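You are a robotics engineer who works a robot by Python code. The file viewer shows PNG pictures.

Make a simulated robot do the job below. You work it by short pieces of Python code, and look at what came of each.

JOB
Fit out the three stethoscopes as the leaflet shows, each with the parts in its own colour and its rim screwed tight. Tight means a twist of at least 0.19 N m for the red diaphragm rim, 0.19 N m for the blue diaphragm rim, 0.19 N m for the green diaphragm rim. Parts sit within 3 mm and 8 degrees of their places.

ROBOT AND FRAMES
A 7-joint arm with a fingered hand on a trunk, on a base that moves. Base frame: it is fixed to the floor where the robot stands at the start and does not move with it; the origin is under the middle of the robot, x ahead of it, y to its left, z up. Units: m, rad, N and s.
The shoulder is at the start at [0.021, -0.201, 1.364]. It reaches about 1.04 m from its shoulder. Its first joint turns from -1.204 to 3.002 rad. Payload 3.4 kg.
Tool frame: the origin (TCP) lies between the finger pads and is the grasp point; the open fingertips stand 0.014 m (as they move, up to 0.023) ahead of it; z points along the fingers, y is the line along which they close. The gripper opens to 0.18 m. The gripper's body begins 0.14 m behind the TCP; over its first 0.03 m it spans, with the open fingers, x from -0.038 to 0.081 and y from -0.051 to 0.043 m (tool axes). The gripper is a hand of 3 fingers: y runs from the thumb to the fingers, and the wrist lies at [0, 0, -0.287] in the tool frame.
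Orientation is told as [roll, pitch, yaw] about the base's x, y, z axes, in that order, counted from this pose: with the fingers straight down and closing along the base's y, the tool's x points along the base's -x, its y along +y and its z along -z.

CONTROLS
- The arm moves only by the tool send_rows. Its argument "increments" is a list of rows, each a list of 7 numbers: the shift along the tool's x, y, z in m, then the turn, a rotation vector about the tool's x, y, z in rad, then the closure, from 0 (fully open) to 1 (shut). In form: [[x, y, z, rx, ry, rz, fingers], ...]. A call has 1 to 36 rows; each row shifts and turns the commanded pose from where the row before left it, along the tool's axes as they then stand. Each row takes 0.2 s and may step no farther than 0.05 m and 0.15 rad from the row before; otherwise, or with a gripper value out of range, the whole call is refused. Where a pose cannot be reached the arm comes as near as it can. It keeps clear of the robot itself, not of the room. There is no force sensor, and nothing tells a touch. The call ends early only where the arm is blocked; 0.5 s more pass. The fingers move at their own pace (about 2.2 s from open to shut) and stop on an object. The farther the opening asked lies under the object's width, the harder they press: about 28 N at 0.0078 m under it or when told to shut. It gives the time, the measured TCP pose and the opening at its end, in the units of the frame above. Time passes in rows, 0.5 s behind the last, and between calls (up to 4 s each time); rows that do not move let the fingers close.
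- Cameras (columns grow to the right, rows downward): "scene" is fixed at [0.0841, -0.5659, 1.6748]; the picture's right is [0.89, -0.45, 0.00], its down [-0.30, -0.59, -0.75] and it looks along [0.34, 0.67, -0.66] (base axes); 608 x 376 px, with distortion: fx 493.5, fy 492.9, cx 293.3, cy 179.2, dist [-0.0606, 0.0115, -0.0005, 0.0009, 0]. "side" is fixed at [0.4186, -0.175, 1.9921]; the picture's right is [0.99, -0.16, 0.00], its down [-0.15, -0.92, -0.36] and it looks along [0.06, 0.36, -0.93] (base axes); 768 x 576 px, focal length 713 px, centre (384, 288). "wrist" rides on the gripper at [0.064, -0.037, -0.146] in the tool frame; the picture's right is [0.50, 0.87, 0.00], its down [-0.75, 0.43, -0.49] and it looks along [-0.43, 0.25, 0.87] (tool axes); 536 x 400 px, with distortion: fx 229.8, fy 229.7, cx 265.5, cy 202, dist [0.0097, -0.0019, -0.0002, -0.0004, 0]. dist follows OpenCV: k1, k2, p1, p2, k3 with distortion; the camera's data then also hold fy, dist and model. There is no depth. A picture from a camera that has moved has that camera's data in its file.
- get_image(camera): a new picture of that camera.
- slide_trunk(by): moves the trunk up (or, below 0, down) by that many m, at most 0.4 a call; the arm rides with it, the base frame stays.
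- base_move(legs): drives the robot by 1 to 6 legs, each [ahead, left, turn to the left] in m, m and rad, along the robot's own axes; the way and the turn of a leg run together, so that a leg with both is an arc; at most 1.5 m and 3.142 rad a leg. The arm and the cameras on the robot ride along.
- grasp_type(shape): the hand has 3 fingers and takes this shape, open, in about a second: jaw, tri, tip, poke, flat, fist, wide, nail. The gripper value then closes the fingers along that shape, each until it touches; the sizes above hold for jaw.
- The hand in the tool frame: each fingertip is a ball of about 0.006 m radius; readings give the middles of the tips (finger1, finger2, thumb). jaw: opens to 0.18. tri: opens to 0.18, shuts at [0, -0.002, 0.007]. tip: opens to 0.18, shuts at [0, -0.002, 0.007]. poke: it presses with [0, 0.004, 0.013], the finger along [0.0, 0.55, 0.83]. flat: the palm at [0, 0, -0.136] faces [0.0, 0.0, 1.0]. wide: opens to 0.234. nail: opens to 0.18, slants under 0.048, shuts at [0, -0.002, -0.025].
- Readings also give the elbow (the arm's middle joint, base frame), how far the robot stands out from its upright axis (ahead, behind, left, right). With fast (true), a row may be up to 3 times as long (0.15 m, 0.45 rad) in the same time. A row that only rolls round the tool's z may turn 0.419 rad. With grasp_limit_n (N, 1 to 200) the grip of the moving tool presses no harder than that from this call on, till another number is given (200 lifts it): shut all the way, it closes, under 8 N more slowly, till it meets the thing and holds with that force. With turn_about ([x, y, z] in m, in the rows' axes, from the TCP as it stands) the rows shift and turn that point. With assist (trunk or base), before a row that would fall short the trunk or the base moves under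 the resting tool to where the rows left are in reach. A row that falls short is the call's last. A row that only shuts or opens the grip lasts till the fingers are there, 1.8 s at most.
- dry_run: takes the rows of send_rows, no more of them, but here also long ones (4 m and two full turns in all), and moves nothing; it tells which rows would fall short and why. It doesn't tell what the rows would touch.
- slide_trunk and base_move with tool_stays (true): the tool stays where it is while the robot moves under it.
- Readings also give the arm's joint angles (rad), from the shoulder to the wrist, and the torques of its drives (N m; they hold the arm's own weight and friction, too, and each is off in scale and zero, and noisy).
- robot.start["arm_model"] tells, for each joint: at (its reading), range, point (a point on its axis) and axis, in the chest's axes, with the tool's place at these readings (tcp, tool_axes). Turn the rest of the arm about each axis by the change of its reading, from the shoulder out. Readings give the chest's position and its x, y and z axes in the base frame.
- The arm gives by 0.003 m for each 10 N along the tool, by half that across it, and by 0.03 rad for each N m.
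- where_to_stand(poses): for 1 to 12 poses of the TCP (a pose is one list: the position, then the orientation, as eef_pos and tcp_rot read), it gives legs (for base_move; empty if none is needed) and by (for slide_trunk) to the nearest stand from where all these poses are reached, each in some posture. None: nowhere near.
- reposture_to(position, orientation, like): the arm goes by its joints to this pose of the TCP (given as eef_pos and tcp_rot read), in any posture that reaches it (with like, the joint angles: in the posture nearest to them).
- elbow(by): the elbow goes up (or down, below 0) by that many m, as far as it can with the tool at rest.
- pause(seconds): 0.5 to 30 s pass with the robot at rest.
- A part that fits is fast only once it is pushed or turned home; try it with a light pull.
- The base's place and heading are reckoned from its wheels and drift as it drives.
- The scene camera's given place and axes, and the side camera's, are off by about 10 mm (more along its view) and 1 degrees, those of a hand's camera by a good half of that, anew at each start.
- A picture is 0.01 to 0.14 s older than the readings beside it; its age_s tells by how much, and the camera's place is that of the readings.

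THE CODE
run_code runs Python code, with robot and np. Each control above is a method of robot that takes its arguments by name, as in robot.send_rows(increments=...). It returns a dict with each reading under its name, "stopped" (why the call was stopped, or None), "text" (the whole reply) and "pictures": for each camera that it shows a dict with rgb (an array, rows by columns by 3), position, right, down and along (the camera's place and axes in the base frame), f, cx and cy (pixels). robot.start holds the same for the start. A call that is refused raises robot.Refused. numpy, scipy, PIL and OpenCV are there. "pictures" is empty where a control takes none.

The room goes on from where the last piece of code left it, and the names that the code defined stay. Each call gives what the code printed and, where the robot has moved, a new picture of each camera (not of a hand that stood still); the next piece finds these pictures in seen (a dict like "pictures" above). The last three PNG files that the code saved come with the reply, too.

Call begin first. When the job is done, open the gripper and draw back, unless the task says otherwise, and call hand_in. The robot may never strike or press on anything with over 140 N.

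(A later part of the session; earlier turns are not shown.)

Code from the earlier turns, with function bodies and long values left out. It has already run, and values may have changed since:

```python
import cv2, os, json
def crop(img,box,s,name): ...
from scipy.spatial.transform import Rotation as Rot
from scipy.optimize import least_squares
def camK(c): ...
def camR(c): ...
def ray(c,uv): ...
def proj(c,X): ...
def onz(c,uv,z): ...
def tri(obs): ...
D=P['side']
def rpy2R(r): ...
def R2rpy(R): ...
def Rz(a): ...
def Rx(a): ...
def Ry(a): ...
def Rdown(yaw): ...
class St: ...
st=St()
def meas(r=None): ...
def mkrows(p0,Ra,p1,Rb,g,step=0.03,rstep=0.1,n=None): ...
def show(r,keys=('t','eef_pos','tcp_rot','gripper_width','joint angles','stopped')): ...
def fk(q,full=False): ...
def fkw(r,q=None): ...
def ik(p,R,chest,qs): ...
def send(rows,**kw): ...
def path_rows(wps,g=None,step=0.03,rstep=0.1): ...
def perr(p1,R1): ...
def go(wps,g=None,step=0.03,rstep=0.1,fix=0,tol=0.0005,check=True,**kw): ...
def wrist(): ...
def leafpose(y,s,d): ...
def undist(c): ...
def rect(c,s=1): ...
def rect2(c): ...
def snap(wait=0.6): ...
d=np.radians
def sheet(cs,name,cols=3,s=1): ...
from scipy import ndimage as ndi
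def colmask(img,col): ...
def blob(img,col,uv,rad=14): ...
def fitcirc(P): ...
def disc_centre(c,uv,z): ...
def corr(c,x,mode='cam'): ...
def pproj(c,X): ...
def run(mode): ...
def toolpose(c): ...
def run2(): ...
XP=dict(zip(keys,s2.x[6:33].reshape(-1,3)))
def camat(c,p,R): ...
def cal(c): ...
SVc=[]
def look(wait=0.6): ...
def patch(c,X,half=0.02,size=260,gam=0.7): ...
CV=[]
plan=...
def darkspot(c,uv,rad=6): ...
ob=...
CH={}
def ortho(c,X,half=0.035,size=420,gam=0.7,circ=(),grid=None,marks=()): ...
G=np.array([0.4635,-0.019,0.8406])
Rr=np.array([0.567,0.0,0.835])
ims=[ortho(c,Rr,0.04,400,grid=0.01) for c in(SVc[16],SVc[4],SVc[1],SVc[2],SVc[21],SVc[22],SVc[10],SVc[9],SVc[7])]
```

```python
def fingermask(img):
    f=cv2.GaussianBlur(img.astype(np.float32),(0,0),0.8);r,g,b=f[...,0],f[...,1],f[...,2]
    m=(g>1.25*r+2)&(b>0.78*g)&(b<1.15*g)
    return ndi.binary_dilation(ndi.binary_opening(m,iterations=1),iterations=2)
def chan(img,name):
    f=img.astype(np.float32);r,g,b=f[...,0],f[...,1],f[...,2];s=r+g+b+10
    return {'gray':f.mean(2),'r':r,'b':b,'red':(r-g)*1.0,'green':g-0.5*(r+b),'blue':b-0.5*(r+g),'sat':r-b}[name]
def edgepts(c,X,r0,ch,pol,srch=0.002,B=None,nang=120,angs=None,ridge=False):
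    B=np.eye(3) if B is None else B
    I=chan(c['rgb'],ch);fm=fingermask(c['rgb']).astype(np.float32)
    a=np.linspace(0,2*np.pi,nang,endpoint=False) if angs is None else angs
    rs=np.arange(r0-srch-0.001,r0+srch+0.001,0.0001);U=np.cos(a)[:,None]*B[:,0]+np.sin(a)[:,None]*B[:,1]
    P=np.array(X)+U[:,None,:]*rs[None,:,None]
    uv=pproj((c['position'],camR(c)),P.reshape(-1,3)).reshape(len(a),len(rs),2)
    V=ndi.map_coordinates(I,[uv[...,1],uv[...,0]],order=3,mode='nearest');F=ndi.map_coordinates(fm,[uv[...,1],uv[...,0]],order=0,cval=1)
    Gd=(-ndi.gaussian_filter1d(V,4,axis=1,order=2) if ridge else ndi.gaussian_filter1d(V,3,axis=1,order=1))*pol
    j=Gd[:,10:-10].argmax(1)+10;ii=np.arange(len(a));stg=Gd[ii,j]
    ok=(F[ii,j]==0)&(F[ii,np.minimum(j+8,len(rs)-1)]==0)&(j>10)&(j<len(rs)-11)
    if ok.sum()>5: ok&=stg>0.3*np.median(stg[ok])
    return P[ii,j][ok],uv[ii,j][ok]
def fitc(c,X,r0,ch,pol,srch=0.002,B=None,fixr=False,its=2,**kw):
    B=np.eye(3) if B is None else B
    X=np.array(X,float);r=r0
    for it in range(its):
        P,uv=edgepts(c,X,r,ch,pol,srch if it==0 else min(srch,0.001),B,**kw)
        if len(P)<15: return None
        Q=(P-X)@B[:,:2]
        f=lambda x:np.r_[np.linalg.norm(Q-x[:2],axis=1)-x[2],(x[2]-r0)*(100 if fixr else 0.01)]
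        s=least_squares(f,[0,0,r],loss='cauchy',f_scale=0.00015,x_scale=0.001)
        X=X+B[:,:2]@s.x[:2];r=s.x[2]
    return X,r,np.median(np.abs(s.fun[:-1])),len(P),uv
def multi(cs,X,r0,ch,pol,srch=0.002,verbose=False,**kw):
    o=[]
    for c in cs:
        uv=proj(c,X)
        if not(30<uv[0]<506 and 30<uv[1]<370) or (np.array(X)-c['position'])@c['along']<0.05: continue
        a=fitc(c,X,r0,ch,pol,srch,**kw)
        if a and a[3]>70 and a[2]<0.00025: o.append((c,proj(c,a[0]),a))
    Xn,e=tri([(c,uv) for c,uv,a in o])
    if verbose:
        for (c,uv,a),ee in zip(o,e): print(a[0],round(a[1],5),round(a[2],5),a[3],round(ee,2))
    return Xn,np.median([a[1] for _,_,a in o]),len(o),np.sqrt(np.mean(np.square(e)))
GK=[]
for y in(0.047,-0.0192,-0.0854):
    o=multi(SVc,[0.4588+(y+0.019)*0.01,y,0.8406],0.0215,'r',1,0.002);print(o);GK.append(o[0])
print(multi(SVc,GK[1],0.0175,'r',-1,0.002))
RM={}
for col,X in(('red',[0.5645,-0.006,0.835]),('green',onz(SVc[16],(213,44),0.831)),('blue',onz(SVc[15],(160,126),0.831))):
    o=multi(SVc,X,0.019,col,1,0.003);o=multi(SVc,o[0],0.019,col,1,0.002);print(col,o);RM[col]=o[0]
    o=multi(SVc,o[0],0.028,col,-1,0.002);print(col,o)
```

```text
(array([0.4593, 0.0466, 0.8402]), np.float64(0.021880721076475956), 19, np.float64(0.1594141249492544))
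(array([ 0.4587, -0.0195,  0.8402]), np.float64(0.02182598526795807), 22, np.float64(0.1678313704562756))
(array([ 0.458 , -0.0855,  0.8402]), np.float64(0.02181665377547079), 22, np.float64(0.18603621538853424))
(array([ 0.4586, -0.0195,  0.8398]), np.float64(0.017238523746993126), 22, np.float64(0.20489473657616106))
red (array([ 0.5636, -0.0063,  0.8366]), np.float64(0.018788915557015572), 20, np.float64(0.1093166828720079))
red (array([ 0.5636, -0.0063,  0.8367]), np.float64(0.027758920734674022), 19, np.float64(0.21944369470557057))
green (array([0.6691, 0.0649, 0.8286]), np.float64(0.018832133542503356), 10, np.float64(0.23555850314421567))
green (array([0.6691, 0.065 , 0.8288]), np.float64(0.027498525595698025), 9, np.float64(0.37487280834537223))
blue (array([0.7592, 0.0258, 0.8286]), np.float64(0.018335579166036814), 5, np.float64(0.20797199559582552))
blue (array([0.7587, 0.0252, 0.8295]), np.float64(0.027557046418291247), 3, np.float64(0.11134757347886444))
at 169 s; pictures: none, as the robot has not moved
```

```python
def G(w): return float(np.clip(1-w/0.1795,0,1))
def rel(dp,w=(0,0,0),g=None,step=0.01,rstep=0.1,n=None,**kw):
    p,R=meas();R1=Rot.from_rotvec(w).as_matrix()@R
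    return send(mkrows(p,R,p+np.array(dp,float),R1,st.grip if g is None else g,step,rstep,n),**kw)
def grip(g,lim=None,extra=0):
    kw={} if lim is None else {'grasp_limit_n':lim}
    return send([[0,0,0,0,0,0,float(g)]]*(1+extra),**kw)
def yawof(R): return np.degrees(R2rpy(R)[2])%360
def rerr(R,Rt): return Rot.from_matrix(Rt@R.T).as_rotvec()
def zoomtcp(c,half=0.045,size=700,off=(0,0,0.007)): return patch(c,c['P']+c['R']@np.array(off),half,size)
Rg=Rdown(d(120))
go([(GK[0]+[0,0,0.08],Rg)],g=G(0.054),step=0.02,rstep=0.14)
go([(GK[0]+[0,0,0.025],Rg)],step=0.01,fix=1)
c=look();a=fitc(c,GK[0],0.0218,'r',1);print(a[:4],c['P'],rerr(c['R'],Rg),c['w'],c['tips'])
sheet([zoomtcp(c),ortho(c,a[0],0.045,700,circ=(0.0215,),marks=[c['P']+c['R']@t for t in c['tips']])],'a.png',2)
```

```text
(array([0.4591, 0.0465, 0.8402]), np.float64(0.02191594128125875), np.float64(9.919720281973549e-05), 113) [0.4607 0.0463 0.865 ] [ 0.003  -0.006   0.0025] 0.0546 [[ 0.0288  0.0169  0.0064]
 [-0.0298  0.0155  0.0069]
 [-0.0001 -0.0329  0.0071]]
at 176 s; pictures: scene, wrist, side, a.png
```

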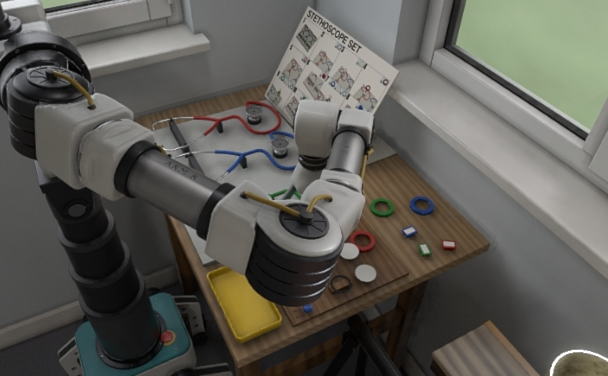

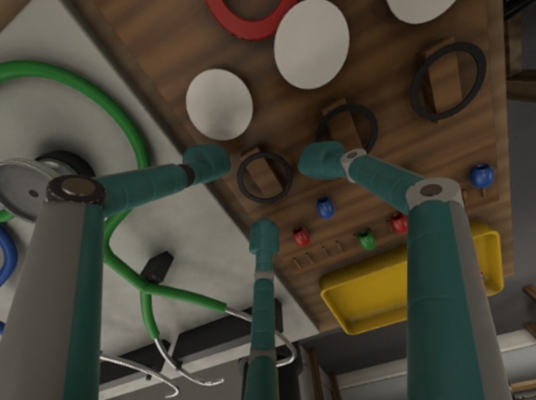

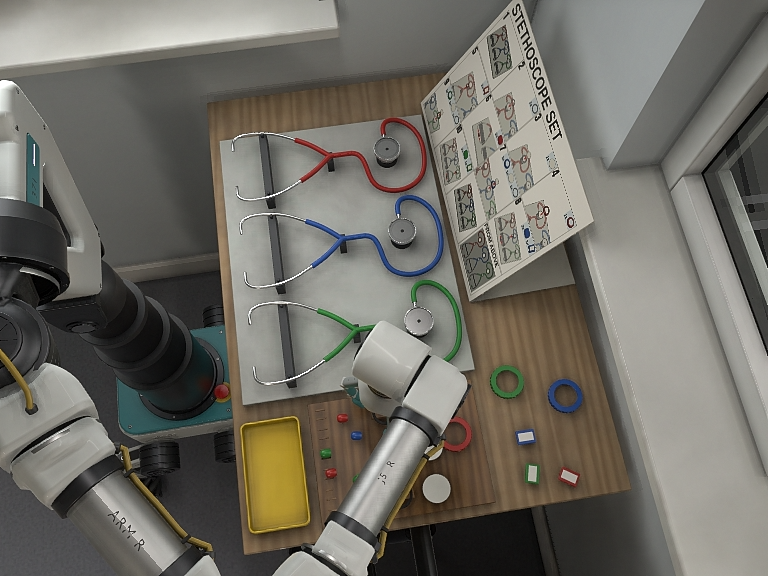

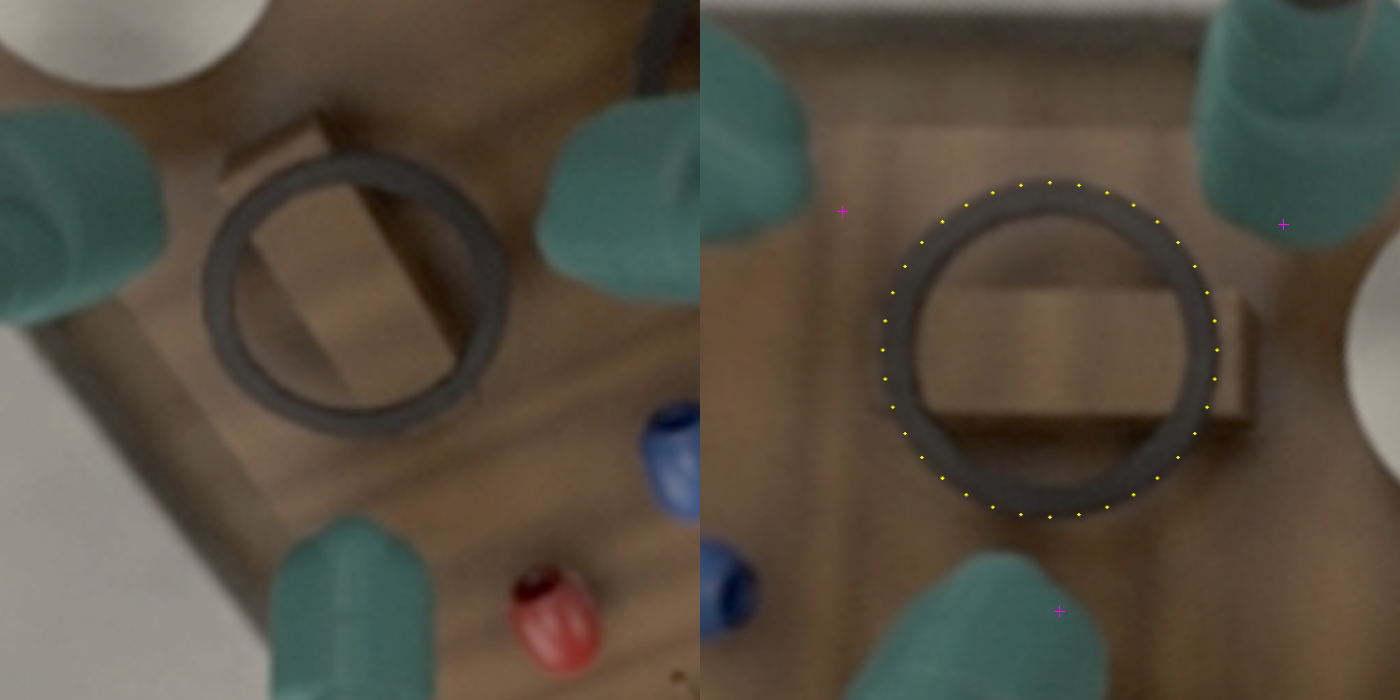

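```python
def servo(find,off,Rt,tol=0.0004,its=4,hold=(0,0,0.007),verbose=True,ztol=0.0006):
    # bring the tool point 'hold' to find(c)+off
    for it in range(its):
        c=look(0.5);X=find(c);e=X+np.array(off)-(c['P']+c['R']@np.array(hold));w=rerr(c['R'],Rt)
        if verbose: print('servo',X,'err mm',(e*1000).round(2),'rot',w.round(4))
        if np.linalg.norm(e[:2])<tol and abs(e[2])<ztol and np.linalg.norm(w)<0.008: break
        if it==its-1: break
        if np.linalg.norm(w)<0.004: w=w*0
        rel(e,w,step=0.005)
    return c,X,e
fg=lambda c:fitc(c,GK[0],0.0218,'r',1)[0]
c,X,e=servo(fg,[0,0,0.010],Rg,its=2)
rel([e[0],e[1],e[2]-0.010],step=0.004)
c,X,e=servo(fg,[0,0,0.0002],Rg,its=3)
c0=c
r=grip(1.0,lim=4,extra=1);print(r['text'])
c=look();print(c['w'],c['tips'])
sheet([zoomtcp(c0),zoomtcp(c)],'a.png',2)
```

```text
servo [0.4592 0.0465 0.8402] err mm [-1.44  0.22 -7.8 ] rot [ 0.003  -0.006   0.0025]
servo [0.4578 0.0458 0.8402] err mm [ 0.36 -0.2  -0.12] rot [-0.0009  0.0068  0.0011]
servo [0.4596 0.0455 0.8402] err mm [-1.01  0.68  0.52] rot [-0.0003  0.006   0.0011]
servo [0.4594 0.0456 0.8402] err mm [ 0.52 -0.76 -0.36] rot [-0.0071 -0.0034  0.0018]
servo [0.4585 0.0466 0.8402] err mm [0.42 0.09 0.11] rot [ 0.0047 -0.0002  0.0017]
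t: 182.5
eef_pos: [0.4572, 0.0476, 0.8475]
tcp_rot: [0.003, 0.004, 2.093]
gripper_width: 0.04
shape: tri
fingertips: [[0.0206, 0.0128, 0.0069], [-0.0227, 0.0122, 0.007], [0.0001, -0.0256, 0.0068]]
joint angles: [1.285, 1.072, -1.576, 1.911, -1.812, 1.37, 0.351]
joint torques: [15.57, 3.73, 8.27, 1.73, 0.51, 0.26, 0.09]
elbow: [0.2593, -0.2346, 1.2209]
joints allow a turn about the tool's z of: [2.618, -3.316]
trunk travel left (down, up): [-0.39, 0.153]
robot x, y, heading: [0.029, 0.287, 0.011]
stands out: [0.532, 0.285, 0.255, 0.602]
chest position: [0.0372, 0.2818, 1.2834]
chest axes: [[0.9998, 0.0058, -0.021], [-0.0057, 1.0, 0.0047], [0.0211, -0.0046, 0.9998]]
0.0397 [[ 0.0208  0.0121  0.0068]
 [-0.0227  0.0122  0.007 ]
 [ 0.0001 -0.0256  0.0068]]
at 183 s; pictures: scene, wrist, side, a.png
```

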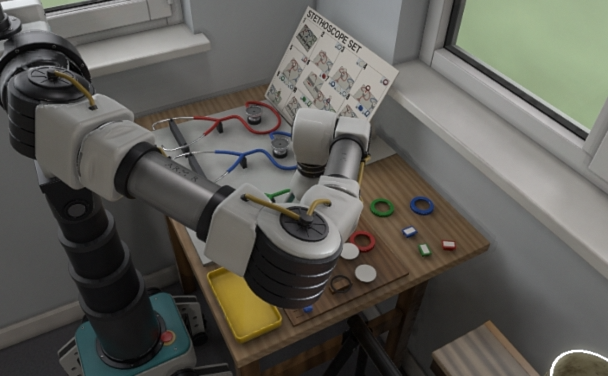

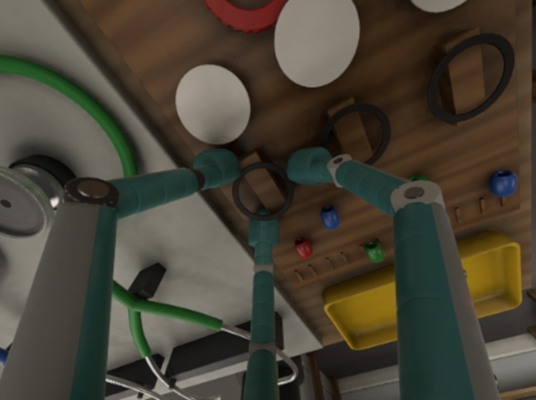

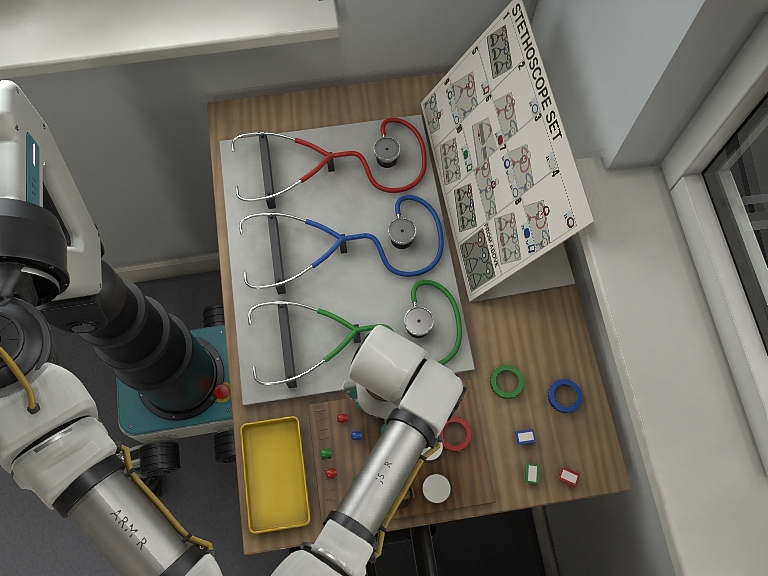

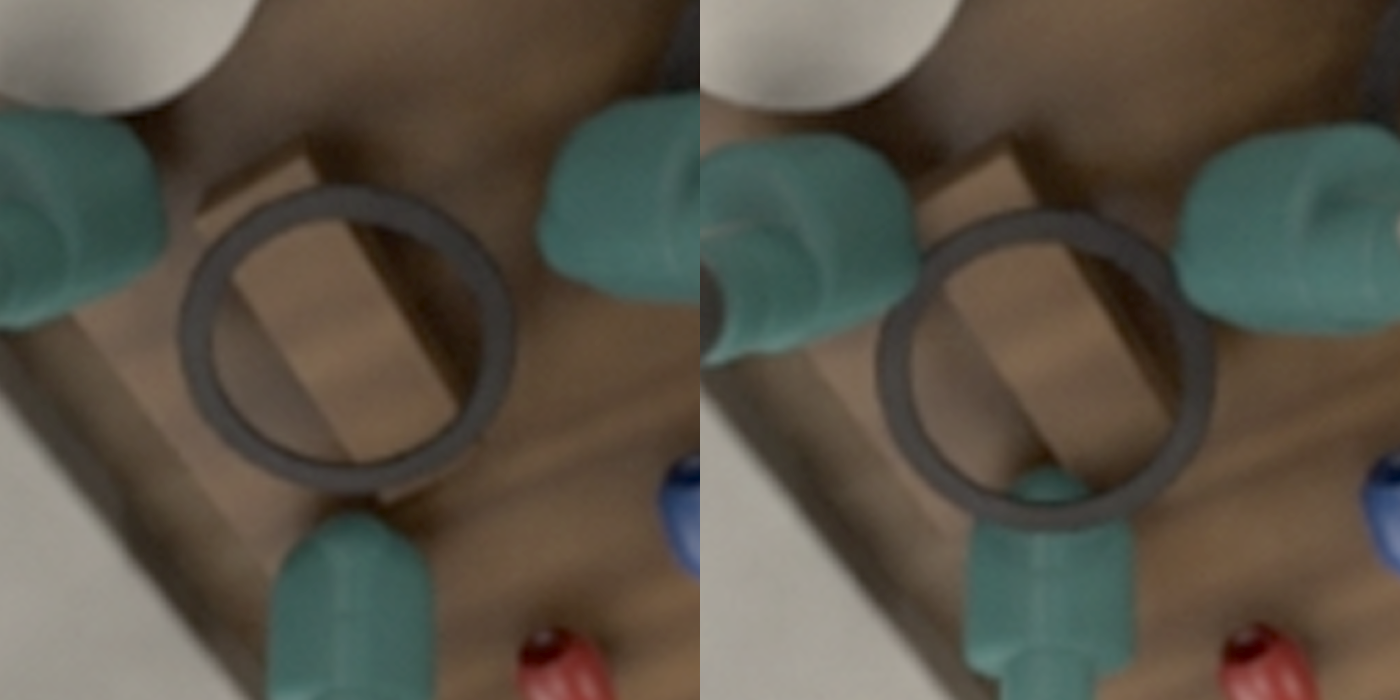

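```python
def fit3d(c,edges,X0,n0=(0,0,1),wn=0.0):
    # edges: list of (uv,r); circle plane through X with normal n
    rays=[(ray(c,uv),r) for uv,r in edges];o=np.array(c['position'])
    def f(x):
        n=np.array([x[3],x[4],1.]);n/=np.linalg.norm(n);out=[]
        for D_,r in rays:
            P=o+D_*(((x[:3]-o)@n)/(D_@n))[:,None];out.append(np.linalg.norm(P-x[:3],axis=1)-r)
        return np.r_[np.concatenate(out),wn*(x[3]-n0[0]),wn*(x[4]-n0[1])]
    s=least_squares(f,np.r_[X0,n0[0],n0[1]],loss='cauchy',f_scale=0.00015,x_scale=[.001]*3+[.02]*2)
    n=np.array([s.x[3],s.x[4],1.]);return s.x[:3],n/np.linalg.norm(n),np.median(np.abs(s.fun))
def basis(n):
    n=np.array(n,float);a=np.array([1.,0,0])-n*n[0];a/=np.linalg.norm(a);return np.stack([a,np.cross(n,a),n],1)
def gasket3d(c,X,srch=0.003):
    n=np.array([0,0,1.])
    a=fitc(c,X,0.0173,'gray',-1,srch);X=a[0]
    for it in range(3):
        B=basis(n)
        e=[(edgepts(c,X,0.0218,'gray',1,0.0012,B)[1],0.0218),(edgepts(c,X,0.0173,'gray',-1,0.0012,B)[1],0.0173)]
        X,n,res=fit3d(c,e,X,n)
    return X,n,res,[len(x[0]) for x in e]
def intool(c,X): return c['R'].T@(np.array(X)-c['P'])
for cc in(c0,c):
    X,n,res,k=gasket3d(cc,cc['P']+cc['R']@np.array([-0.002,0.001,0.007]) if cc is c else GK[0]);print(X,n,res,k,'tool',intool(cc,X),cc['R'].T@n)
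    for t in cc['tips']:
        v=cc['P']+cc['R']@t-X;print('  tip height over ring',v@n,'radius',np.linalg.norm(v-n*(v@n)))
ims=[robot.get_image(camera=k)['pictures'][k] for k in('scene','side')]
crop(c['rgb'],(190,130,340,270),8,'a.png')
```

```text
[0.459  0.0462 0.841 ] [-0.0119 -0.0017  0.9999] 9.813487115073634e-05 [101, 73] tool [ 0.0007 -0.0007  0.0062] [-0.0005  0.0137 -0.9999]
  tip height over ring 7.162611156676594e-05 radius 0.03316343701203552
  tip height over ring -0.00041988346423203857 radius 0.03448178204493515
  tip height over ring -0.00129717963945582 radius 0.032243791528304394
[0.4573 0.0479 0.8432] [-0.0601  0.0081  0.9982] 0.00020145145758335495 [70, 57] tool [-0.0011  0.0002  0.0043] [-0.0333  0.0506 -0.9982]
  tip height over ring -0.0026157579025242643 radius 0.024970863160076014
  tip height over ring -0.0013631558301272994 radius 0.024792829638867166
  tip height over ring -0.0038357316212325556 radius 0.025630994172303728
at 183 s; pictures: a.png
```

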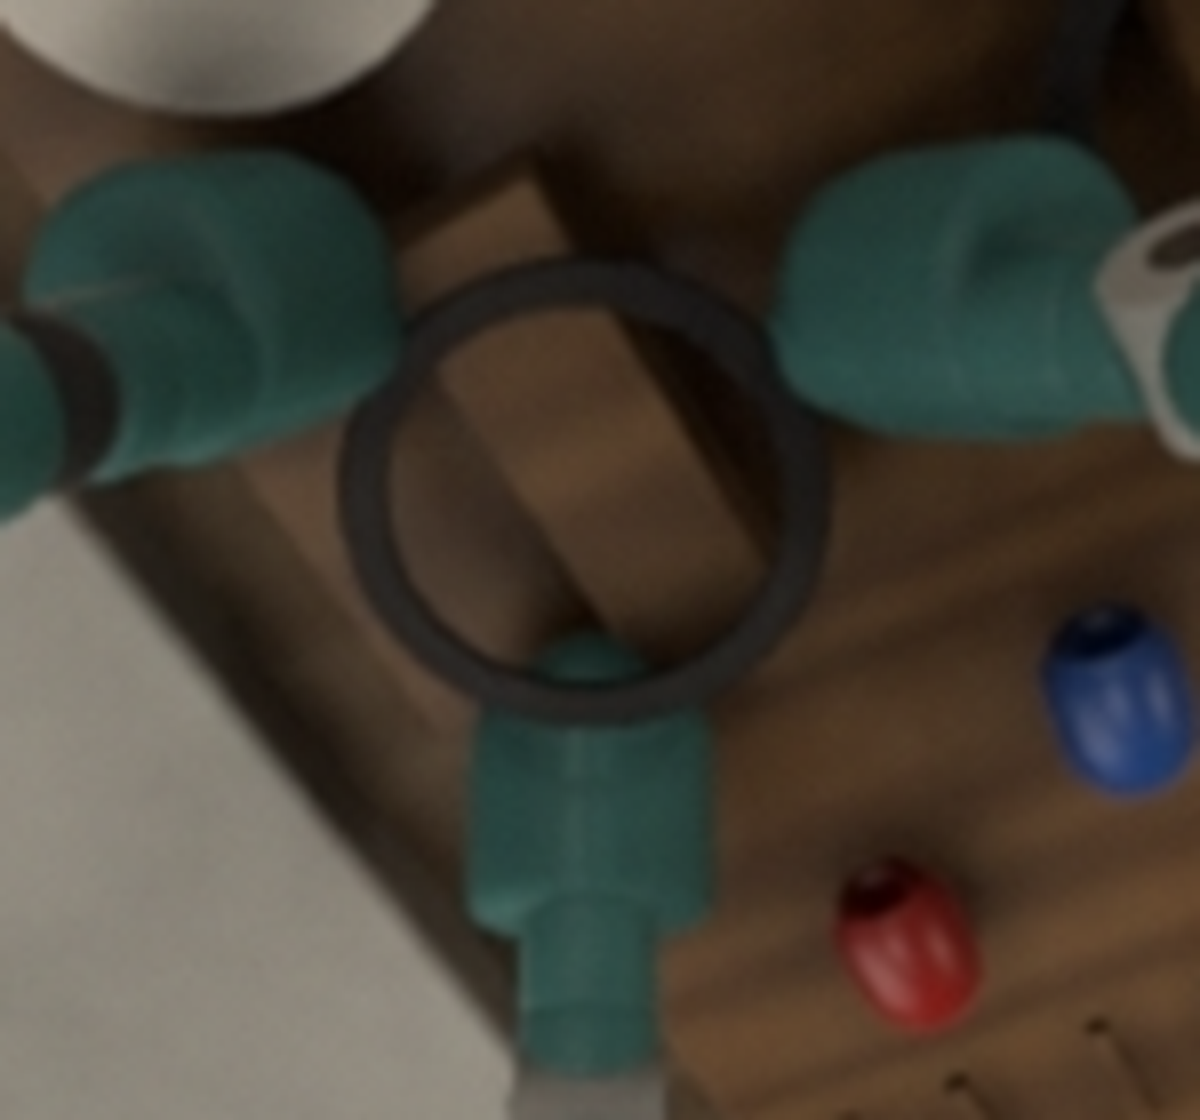

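```python
r=grip(G(0.052));c=look();c0=c
X,n,res,k=gasket3d(c,GK[0]);print('released',X,n,res,k,'tool',intool(c,X),c['w'])
GK[0][:2]=fg(c)[:2]
c,X,e=servo(fg,[0,0,0.0035],Rg,its=3,tol=0.0006)
c1=c;print(intool(c,X))
r=grip(1.0,lim=2,extra=1)
c=look();print(c['w'],c['tips'])
X,n,res,k=gasket3d(c,X);print(X,n,res,k,'tool',intool(c,X),c['R'].T@n)
sheet([zoomtcp(c0,size=500),zoomtcp(c1,size=500),zoomtcp(c,size=500)],'a.png',3)
```

```text
released [0.4574 0.0465 0.841 ] [-0.0194 -0.0013  0.9998] 9.70364573991099e-05 [89, 76] tool [-0.0003  0.0005  0.0063] 0.0532
servo [0.457  0.0468 0.8402] err mm [-1.06  0.27  3.41] rot [ 0.0047 -0.0003  0.0016]
servo [0.4568 0.0465 0.8402] err mm [-0.69  0.58 -0.44] rot [ 0.0047 -0.0002  0.0009]
servo [0.4576 0.0464 0.8402] err mm [0.33 0.26 0.45] rot [-0.0049  0.0019 -0.0058]
[-0.0001 -0.0004  0.01  ]
0.0422 [[ 0.0229  0.0129  0.0072]
 [-0.0228  0.0131  0.007 ]
 [ 0.0003 -0.0253  0.0068]]
[0.4576 0.0458 0.8414] [-0.0233 -0.0063  0.9997] 0.00010798546199019925 [72, 74] tool [ 0.0005 -0.0001  0.009 ] [-0.0096  0.0193 -0.9998]
at 189 s; pictures: scene, wrist, side, a.png
```

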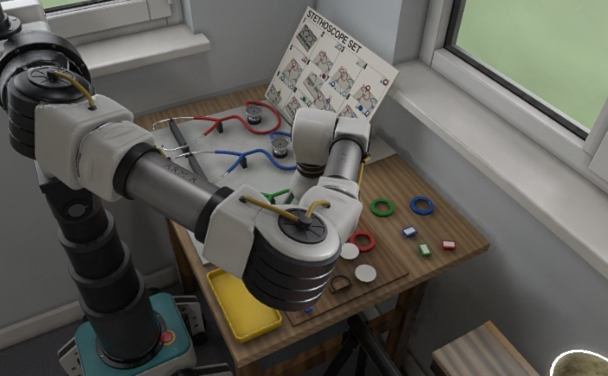

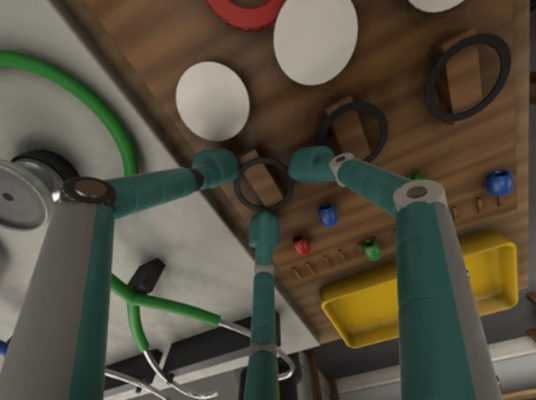

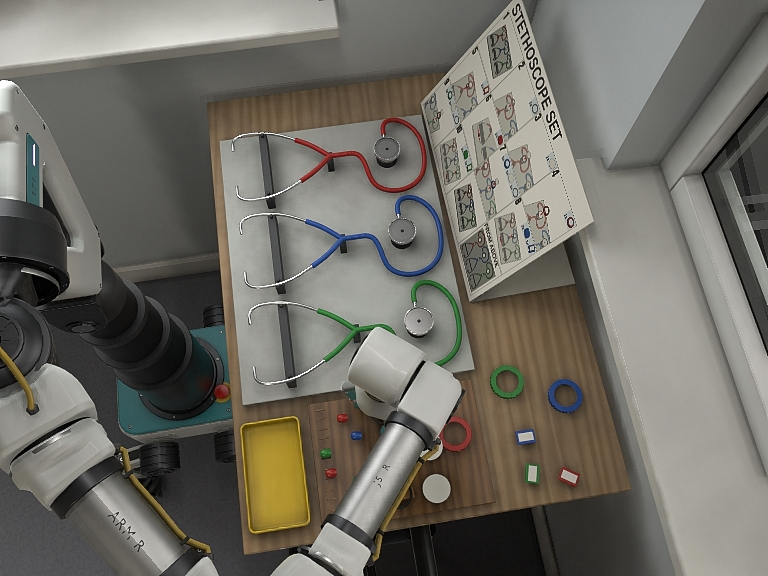

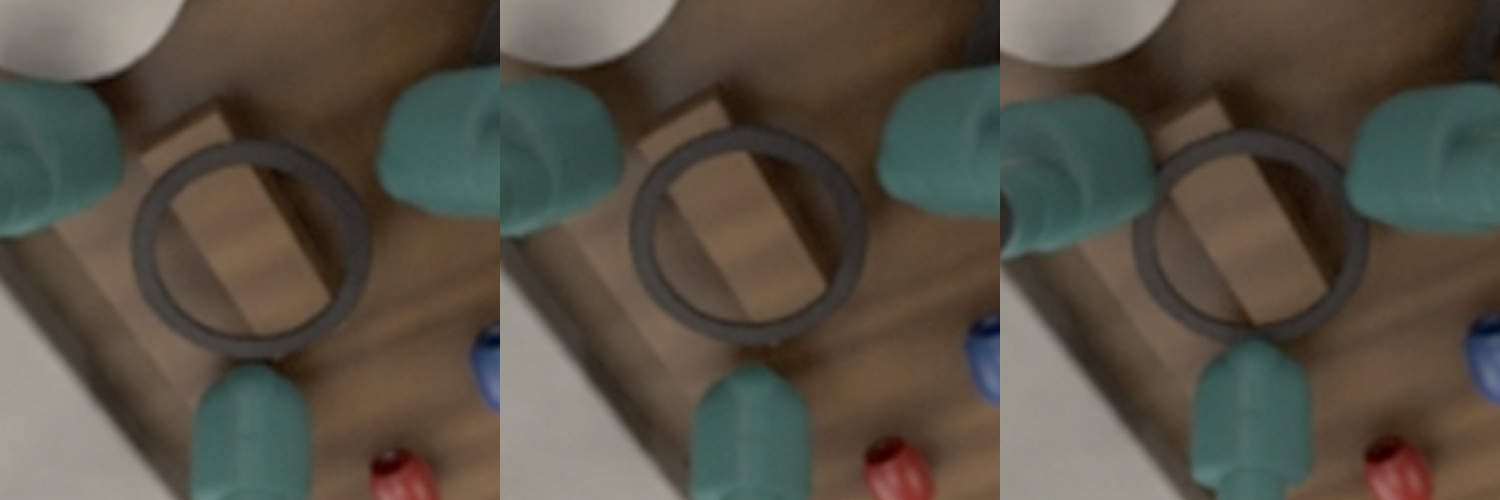

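```python
rel([0,0,0.004],step=0.002);cs=[]
for w in(0.5,4):
    c=look(w);cs.append(c)
    X,n,res,k=gasket3d(c,c['P']+c['R']@np.array([0,0,0.01]));print(X,n,res,k,'tool',intool(c,X),c['R'].T@n,c['w'],c['P'])
sheet([zoomtcp(c,size=600) for c in cs],'a.png',2)
```

```text
[0.4568 0.0464 0.8435] [ 0.0238 -0.0003  0.9997] 0.00012476882081922068 [81, 73] tool [ 0.0001 -0.0003  0.0102] [ 0.0098 -0.0241 -0.9997] 0.0409 [0.4565 0.0463 0.8537]
[0.4579 0.0461 0.8412] [-0.0283 -0.0102  0.9995] 0.00013323621032299005 [61, 53] tool [ 0.0006 -0.0005  0.0137] [-0.0081  0.0225 -0.9997] 0.0301 [0.4571 0.0463 0.8549]
at 195 s; pictures: scene, wrist, side, a.png
```

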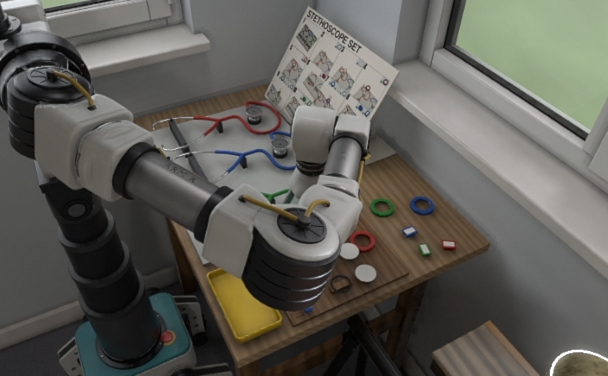

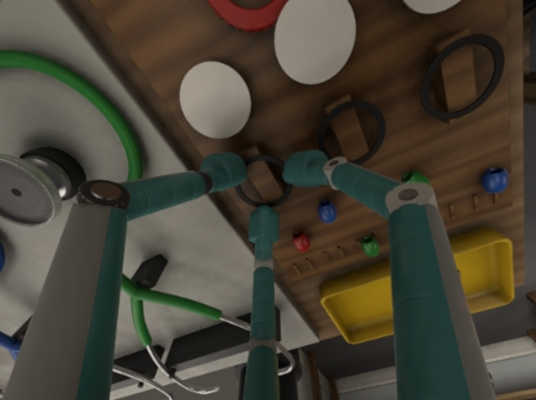

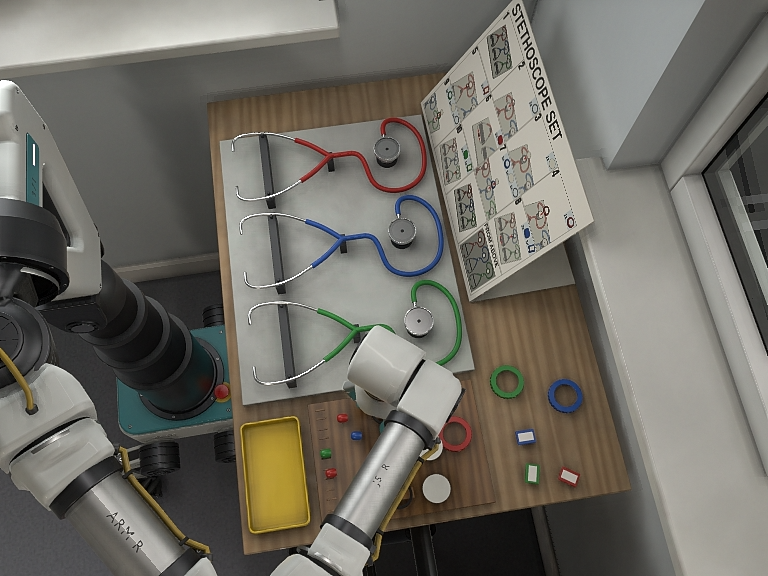

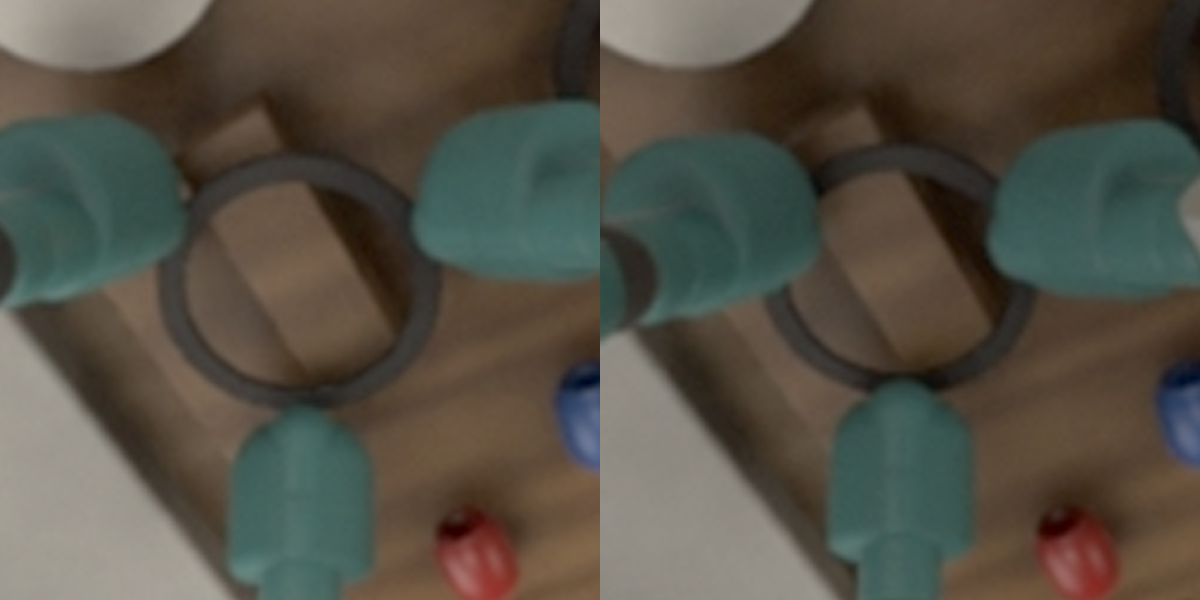

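```python
r=grip(G(0.052));c=look()
GK[0][:2]=fg(c)[:2]
c,X,e=servo(fg,[0,0,-0.0003],Rg,its=3,tol=0.0006)
r=grip(G(0.0395),lim=3,extra=1)
cs=[]
def rep(c):
    X,n,res,k=gasket3d(c,c['P']+c['R']@np.array([0,0,0.005]));print(X,n,round(res,5),k,'tool',intool(c,X),c['R'].T@n,c['w'],c['P'],np.linalg.norm(c['tips'][:,:2],axis=1));cs.append(c)
rep(look())
rel([0,0,0.008],step=0.002)
for w in(0.5,4): rep(look(w))
sheet([zoomtcp(c,size=500) for c in cs],'a.png',3)
```

```text
servo [0.4574 0.0479 0.8402] err mm [ 0.26  0.45 -7.26] rot [-0.0048  0.0044 -0.0068]
servo [0.4573 0.0476 0.8402] err mm [-0.76  0.05  0.25] rot [ 0.0015 -0.0018  0.0023]
servo [0.457  0.047  0.8402] err mm [ 0.09 -0.02 -0.16] rot [ 0.0026 -0.0015  0.0015]
[0.4589 0.0429 0.8483] [-0.1546  0.0129  0.9879] 0.00027 [55, 40] tool [ 0.0045  0.0001 -0.0009] [-0.0879  0.1302 -0.9876] 0.0392 [0.4567 0.0469 0.8475] [0.0245 0.0255 0.0248]
[0.4558 0.046  0.8478] [-0.0581  0.0073  0.9983] 0.00036 [57, 45] tool [-0.0005  0.0009  0.007 ] [-0.0341  0.0502 -0.9982] 0.0416 [0.4569 0.046  0.8548] [0.0256 0.026  0.0265]
[0.4607 0.0449 0.855 ] [0.0435 0.1695 0.9846] 0.00024 [44, 40] tool [ 0.003  -0.0028 -0.0003] [-0.125  -0.1188 -0.985 ] 0.0416 [0.4568 0.0461 0.8548] [0.0256 0.026  0.0265]
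at 207 s; pictures: scene, wrist, side, a.png
```

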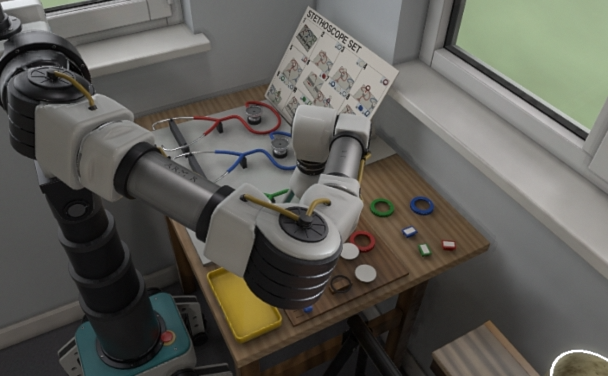

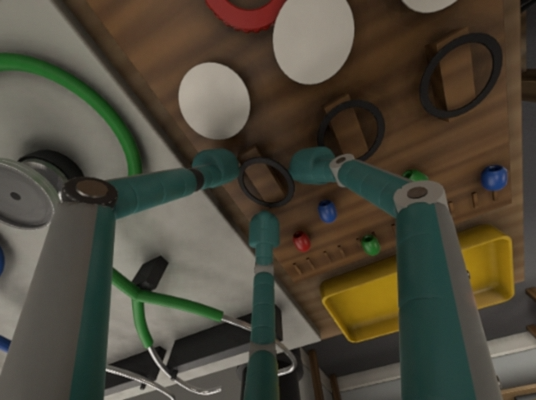

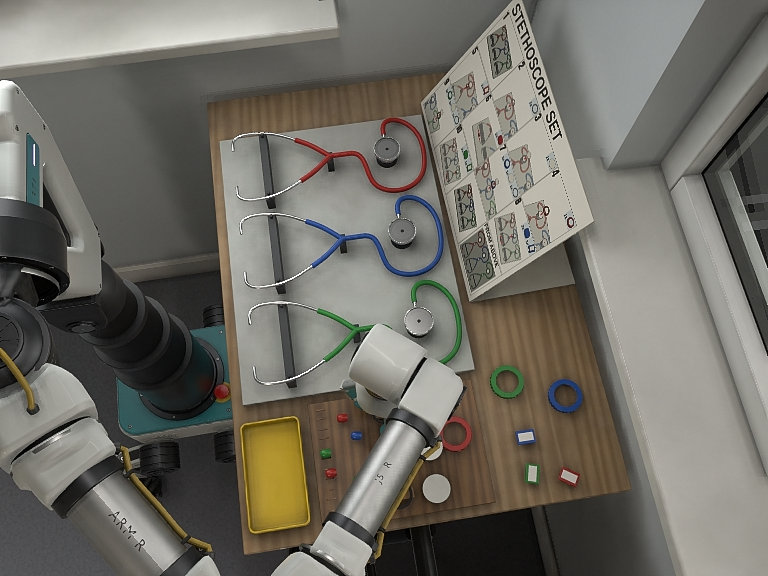

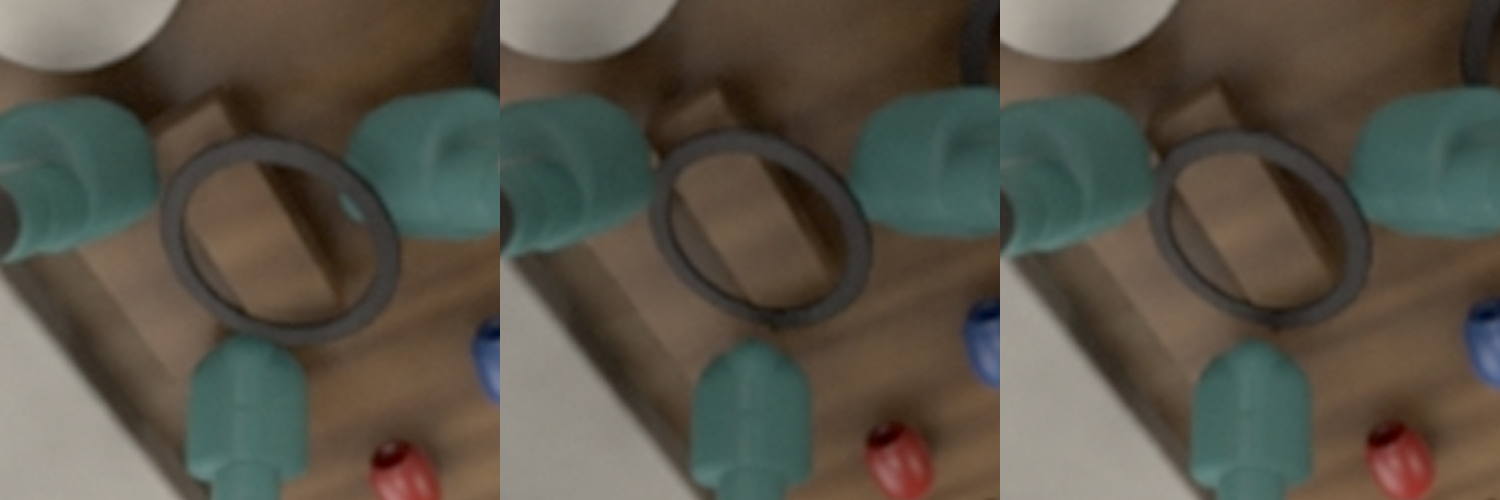

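```python
c=look(1.0)
def ringscore(c,x,rm=0.0195):
    n=np.array([x[3],x[4],1.]);n/=np.linalg.norm(n);B=basis(n);a=np.linspace(0,2*np.pi,90,endpoint=False);U=np.cos(a)[:,None]*B[:,0]+np.sin(a)[:,None]*B[:,1]
    f=c['rgb'].astype(np.float32);I=cv2.GaussianBlur(np.abs(f[...,0]-f[...,2])+np.abs(f[...,1]-f[...,2])+np.abs(f[...,0]-f[...,1]),(0,0),0.7)
    v=[]
    for r_ in(rm-0.001,rm+0.001,rm-0.004,rm+0.004):
        uv=pproj((c['position'],camR(c)),x[:3]+U*r_);v.append(ndi.map_coordinates(I,[uv[:,1],uv[:,0]],order=1))
    return np.mean(np.minimum(v[0],25)+np.minimum(v[1],25)-0.5*np.minimum(v[2],25)-0.5*np.minimum(v[3],25))
from scipy.optimize import minimize
def ringfit(c,X,tilts=((0,0),(0,.4),(0,-.4),(.4,0),(-.4,0))):
    out=[]
    for t in tilts:
        sc_=np.array([.001]*3+[.05]*2);x0=np.r_[X,t]
        s=minimize(lambda y:ringscore(c,x0+y*sc_),np.zeros(5),method='Nelder-Mead',options=dict(initial_simplex=np.r_[np.zeros((1,5)),2*np.eye(5)],maxfev=500,xatol=.05,fatol=.01))
        out.append((s.fun,x0+s.x*sc_))
    return sorted(out,key=lambda o:o[0])
for f_,x in ringfit(c,[0.457,0.046,0.842]): print(round(f_,2),x)
print(c['P'],c['w'],[c['P']+c['R']@t for t in c['tips']])
crop(c['rgb'],(190,120,340,260),8,'a.png')
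```

```text
1.25 [0.4575 0.0448 0.8438 0.0201 0.4392]
1.25 [0.4574 0.0448 0.8437 0.0209 0.4369]
1.93 [ 0.4583  0.0427  0.8429  1.1933 -1.6718]
2.19 [0.4555 0.0457 0.8393 0.0414 0.3888]
9.26 [ 0.4564  0.0458  0.8365 -0.1563  0.38  ]
[0.4568 0.0461 0.8548] 0.0416 [array([0.4563, 0.0205, 0.8485]), array([0.4347, 0.0598, 0.8478]), array([0.48  , 0.0588, 0.8475])]
at 208 s; pictures: scene, wrist, side, a.png
```

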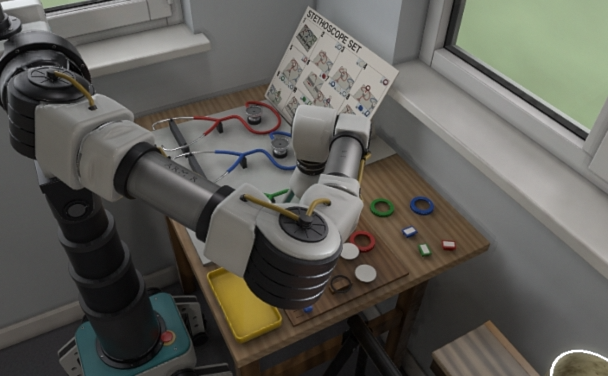

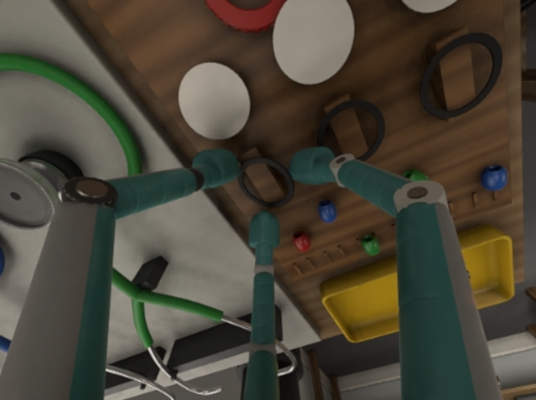

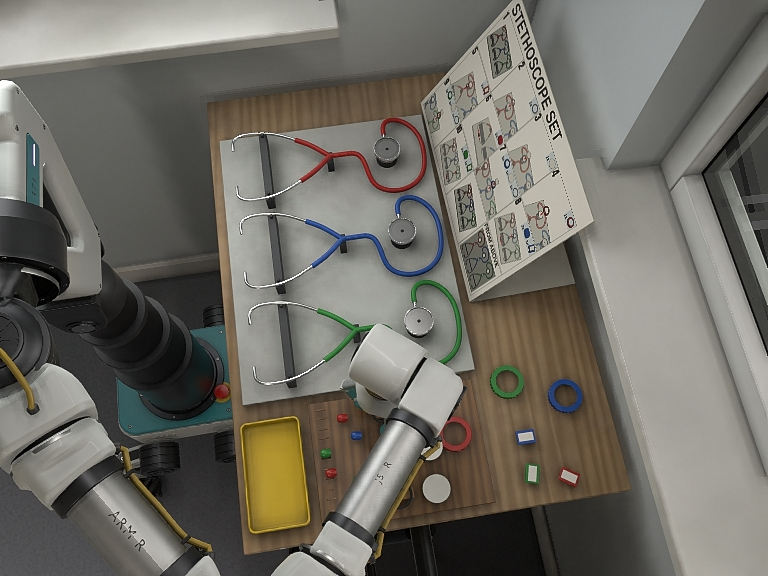

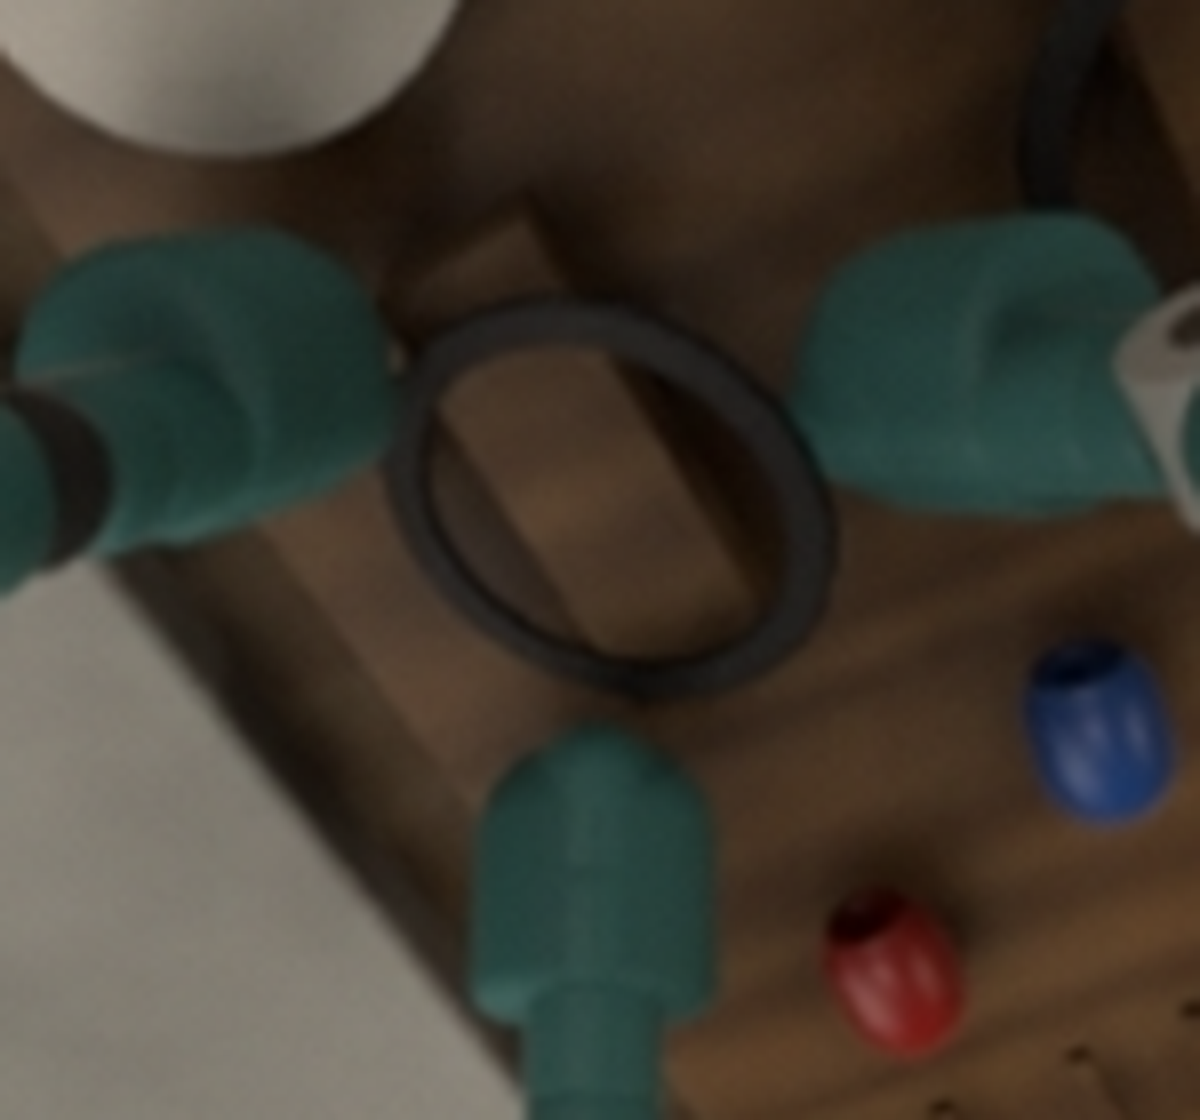

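```python
rel([0,0,-0.004],step=0.001)
r=grip(G(0.054));c=look();c0=c
print(ringfit(c,[0.457,0.046,0.8402],tilts=((0,0),))[0])
rel([0,0,0.03],step=0.005);c=look()
a=fitc(c,GK[0],0.0218,'r',1,0.003);print(a[:4]);GK[0][:2]=a[0][:2]
sheet([zoomtcp(c0,size=500),ortho(c,GK[0],0.04,500,circ=(0.0215,))],'a.png',2)
```

```text
(np.float64(1.5485724210739136), array([0.4577, 0.0488, 0.8385, 0.0512, 0.007 ]))
(array([0.4572, 0.0472, 0.8402]), np.float64(0.022016518856951463), np.float64(9.980907124186936e-05), 111)
at 213 s; pictures: scene, wrist, side, a.png
```

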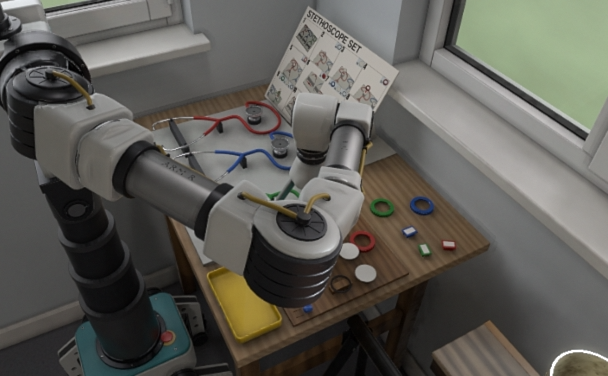

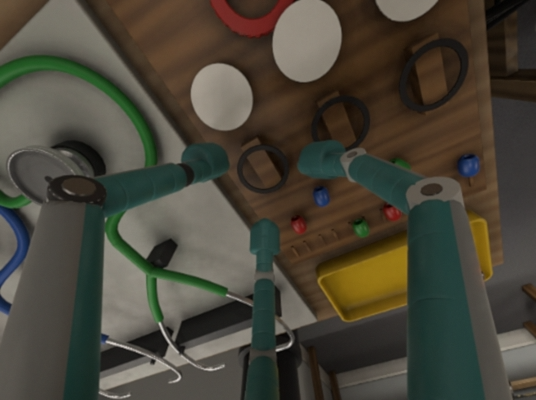

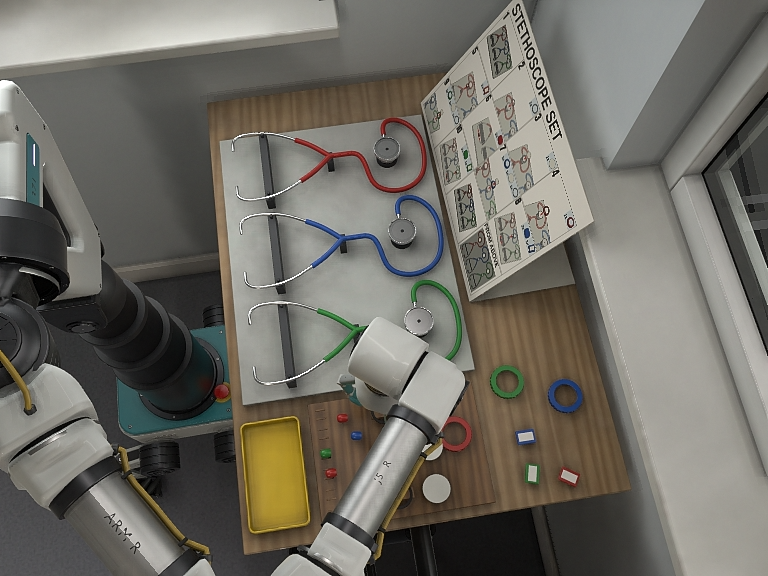

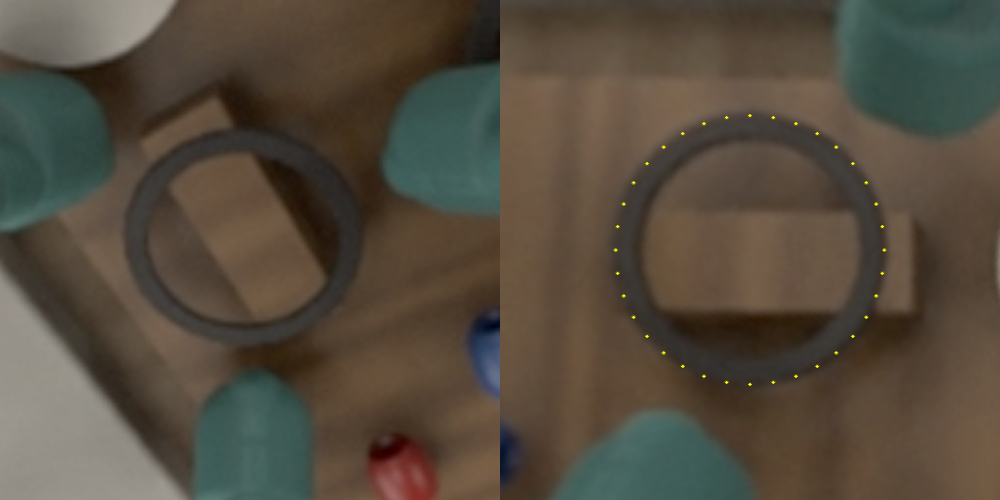

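```python
Pi=np.array([0.54,-0.08,1.62]);rv=Pi-D['position'];rv/=np.linalg.norm(rv)
zt=np.array([1,0,0.]);zt-=rv*(zt@rv);zt/=np.linalg.norm(zt)
for sgn in(1,-1):
    xt=sgn*rv;Ri=np.stack([xt,np.cross(zt,xt),zt],1)
    p,R=meas()
    wps=[(p+[0,0,0.12],R),([0.58,-0.05,1.25],Ry(-0.8)@R),(Pi,Ri)]
    print(sgn,ik(Pi,Ri,np.array(st.r['chest position']),np.array(st.r['joint angles'])),robot.dry_run(increments=path_rows(wps,None,0.08,0.25))['text'])
```

```text
1 (array([ 0.601 ,  2.3781, -0.3567,  2.2958, -0.1613, -0.5655,  1.1399]), np.float64(2.650446660967976e-05)) every row is in reach
fingertips at the last pose, as now bent (base frame): [[0.555, -0.057, 1.6], [0.538, -0.07, 1.654], [0.548, -0.113, 1.615]]
-1 (array([ 1.959 ,  1.5009, -0.9408,  2.1702, -2.2587,  1.0119, -0.4497]), np.float64(4.311379436423862e-06)) every row is in reach
fingertips at the last pose, as now bent (base frame): [[0.538, -0.102, 1.646], [0.555, -0.09, 1.592], [0.548, -0.047, 1.631]]
at 213 s; pictures: scene, wrist, side
```

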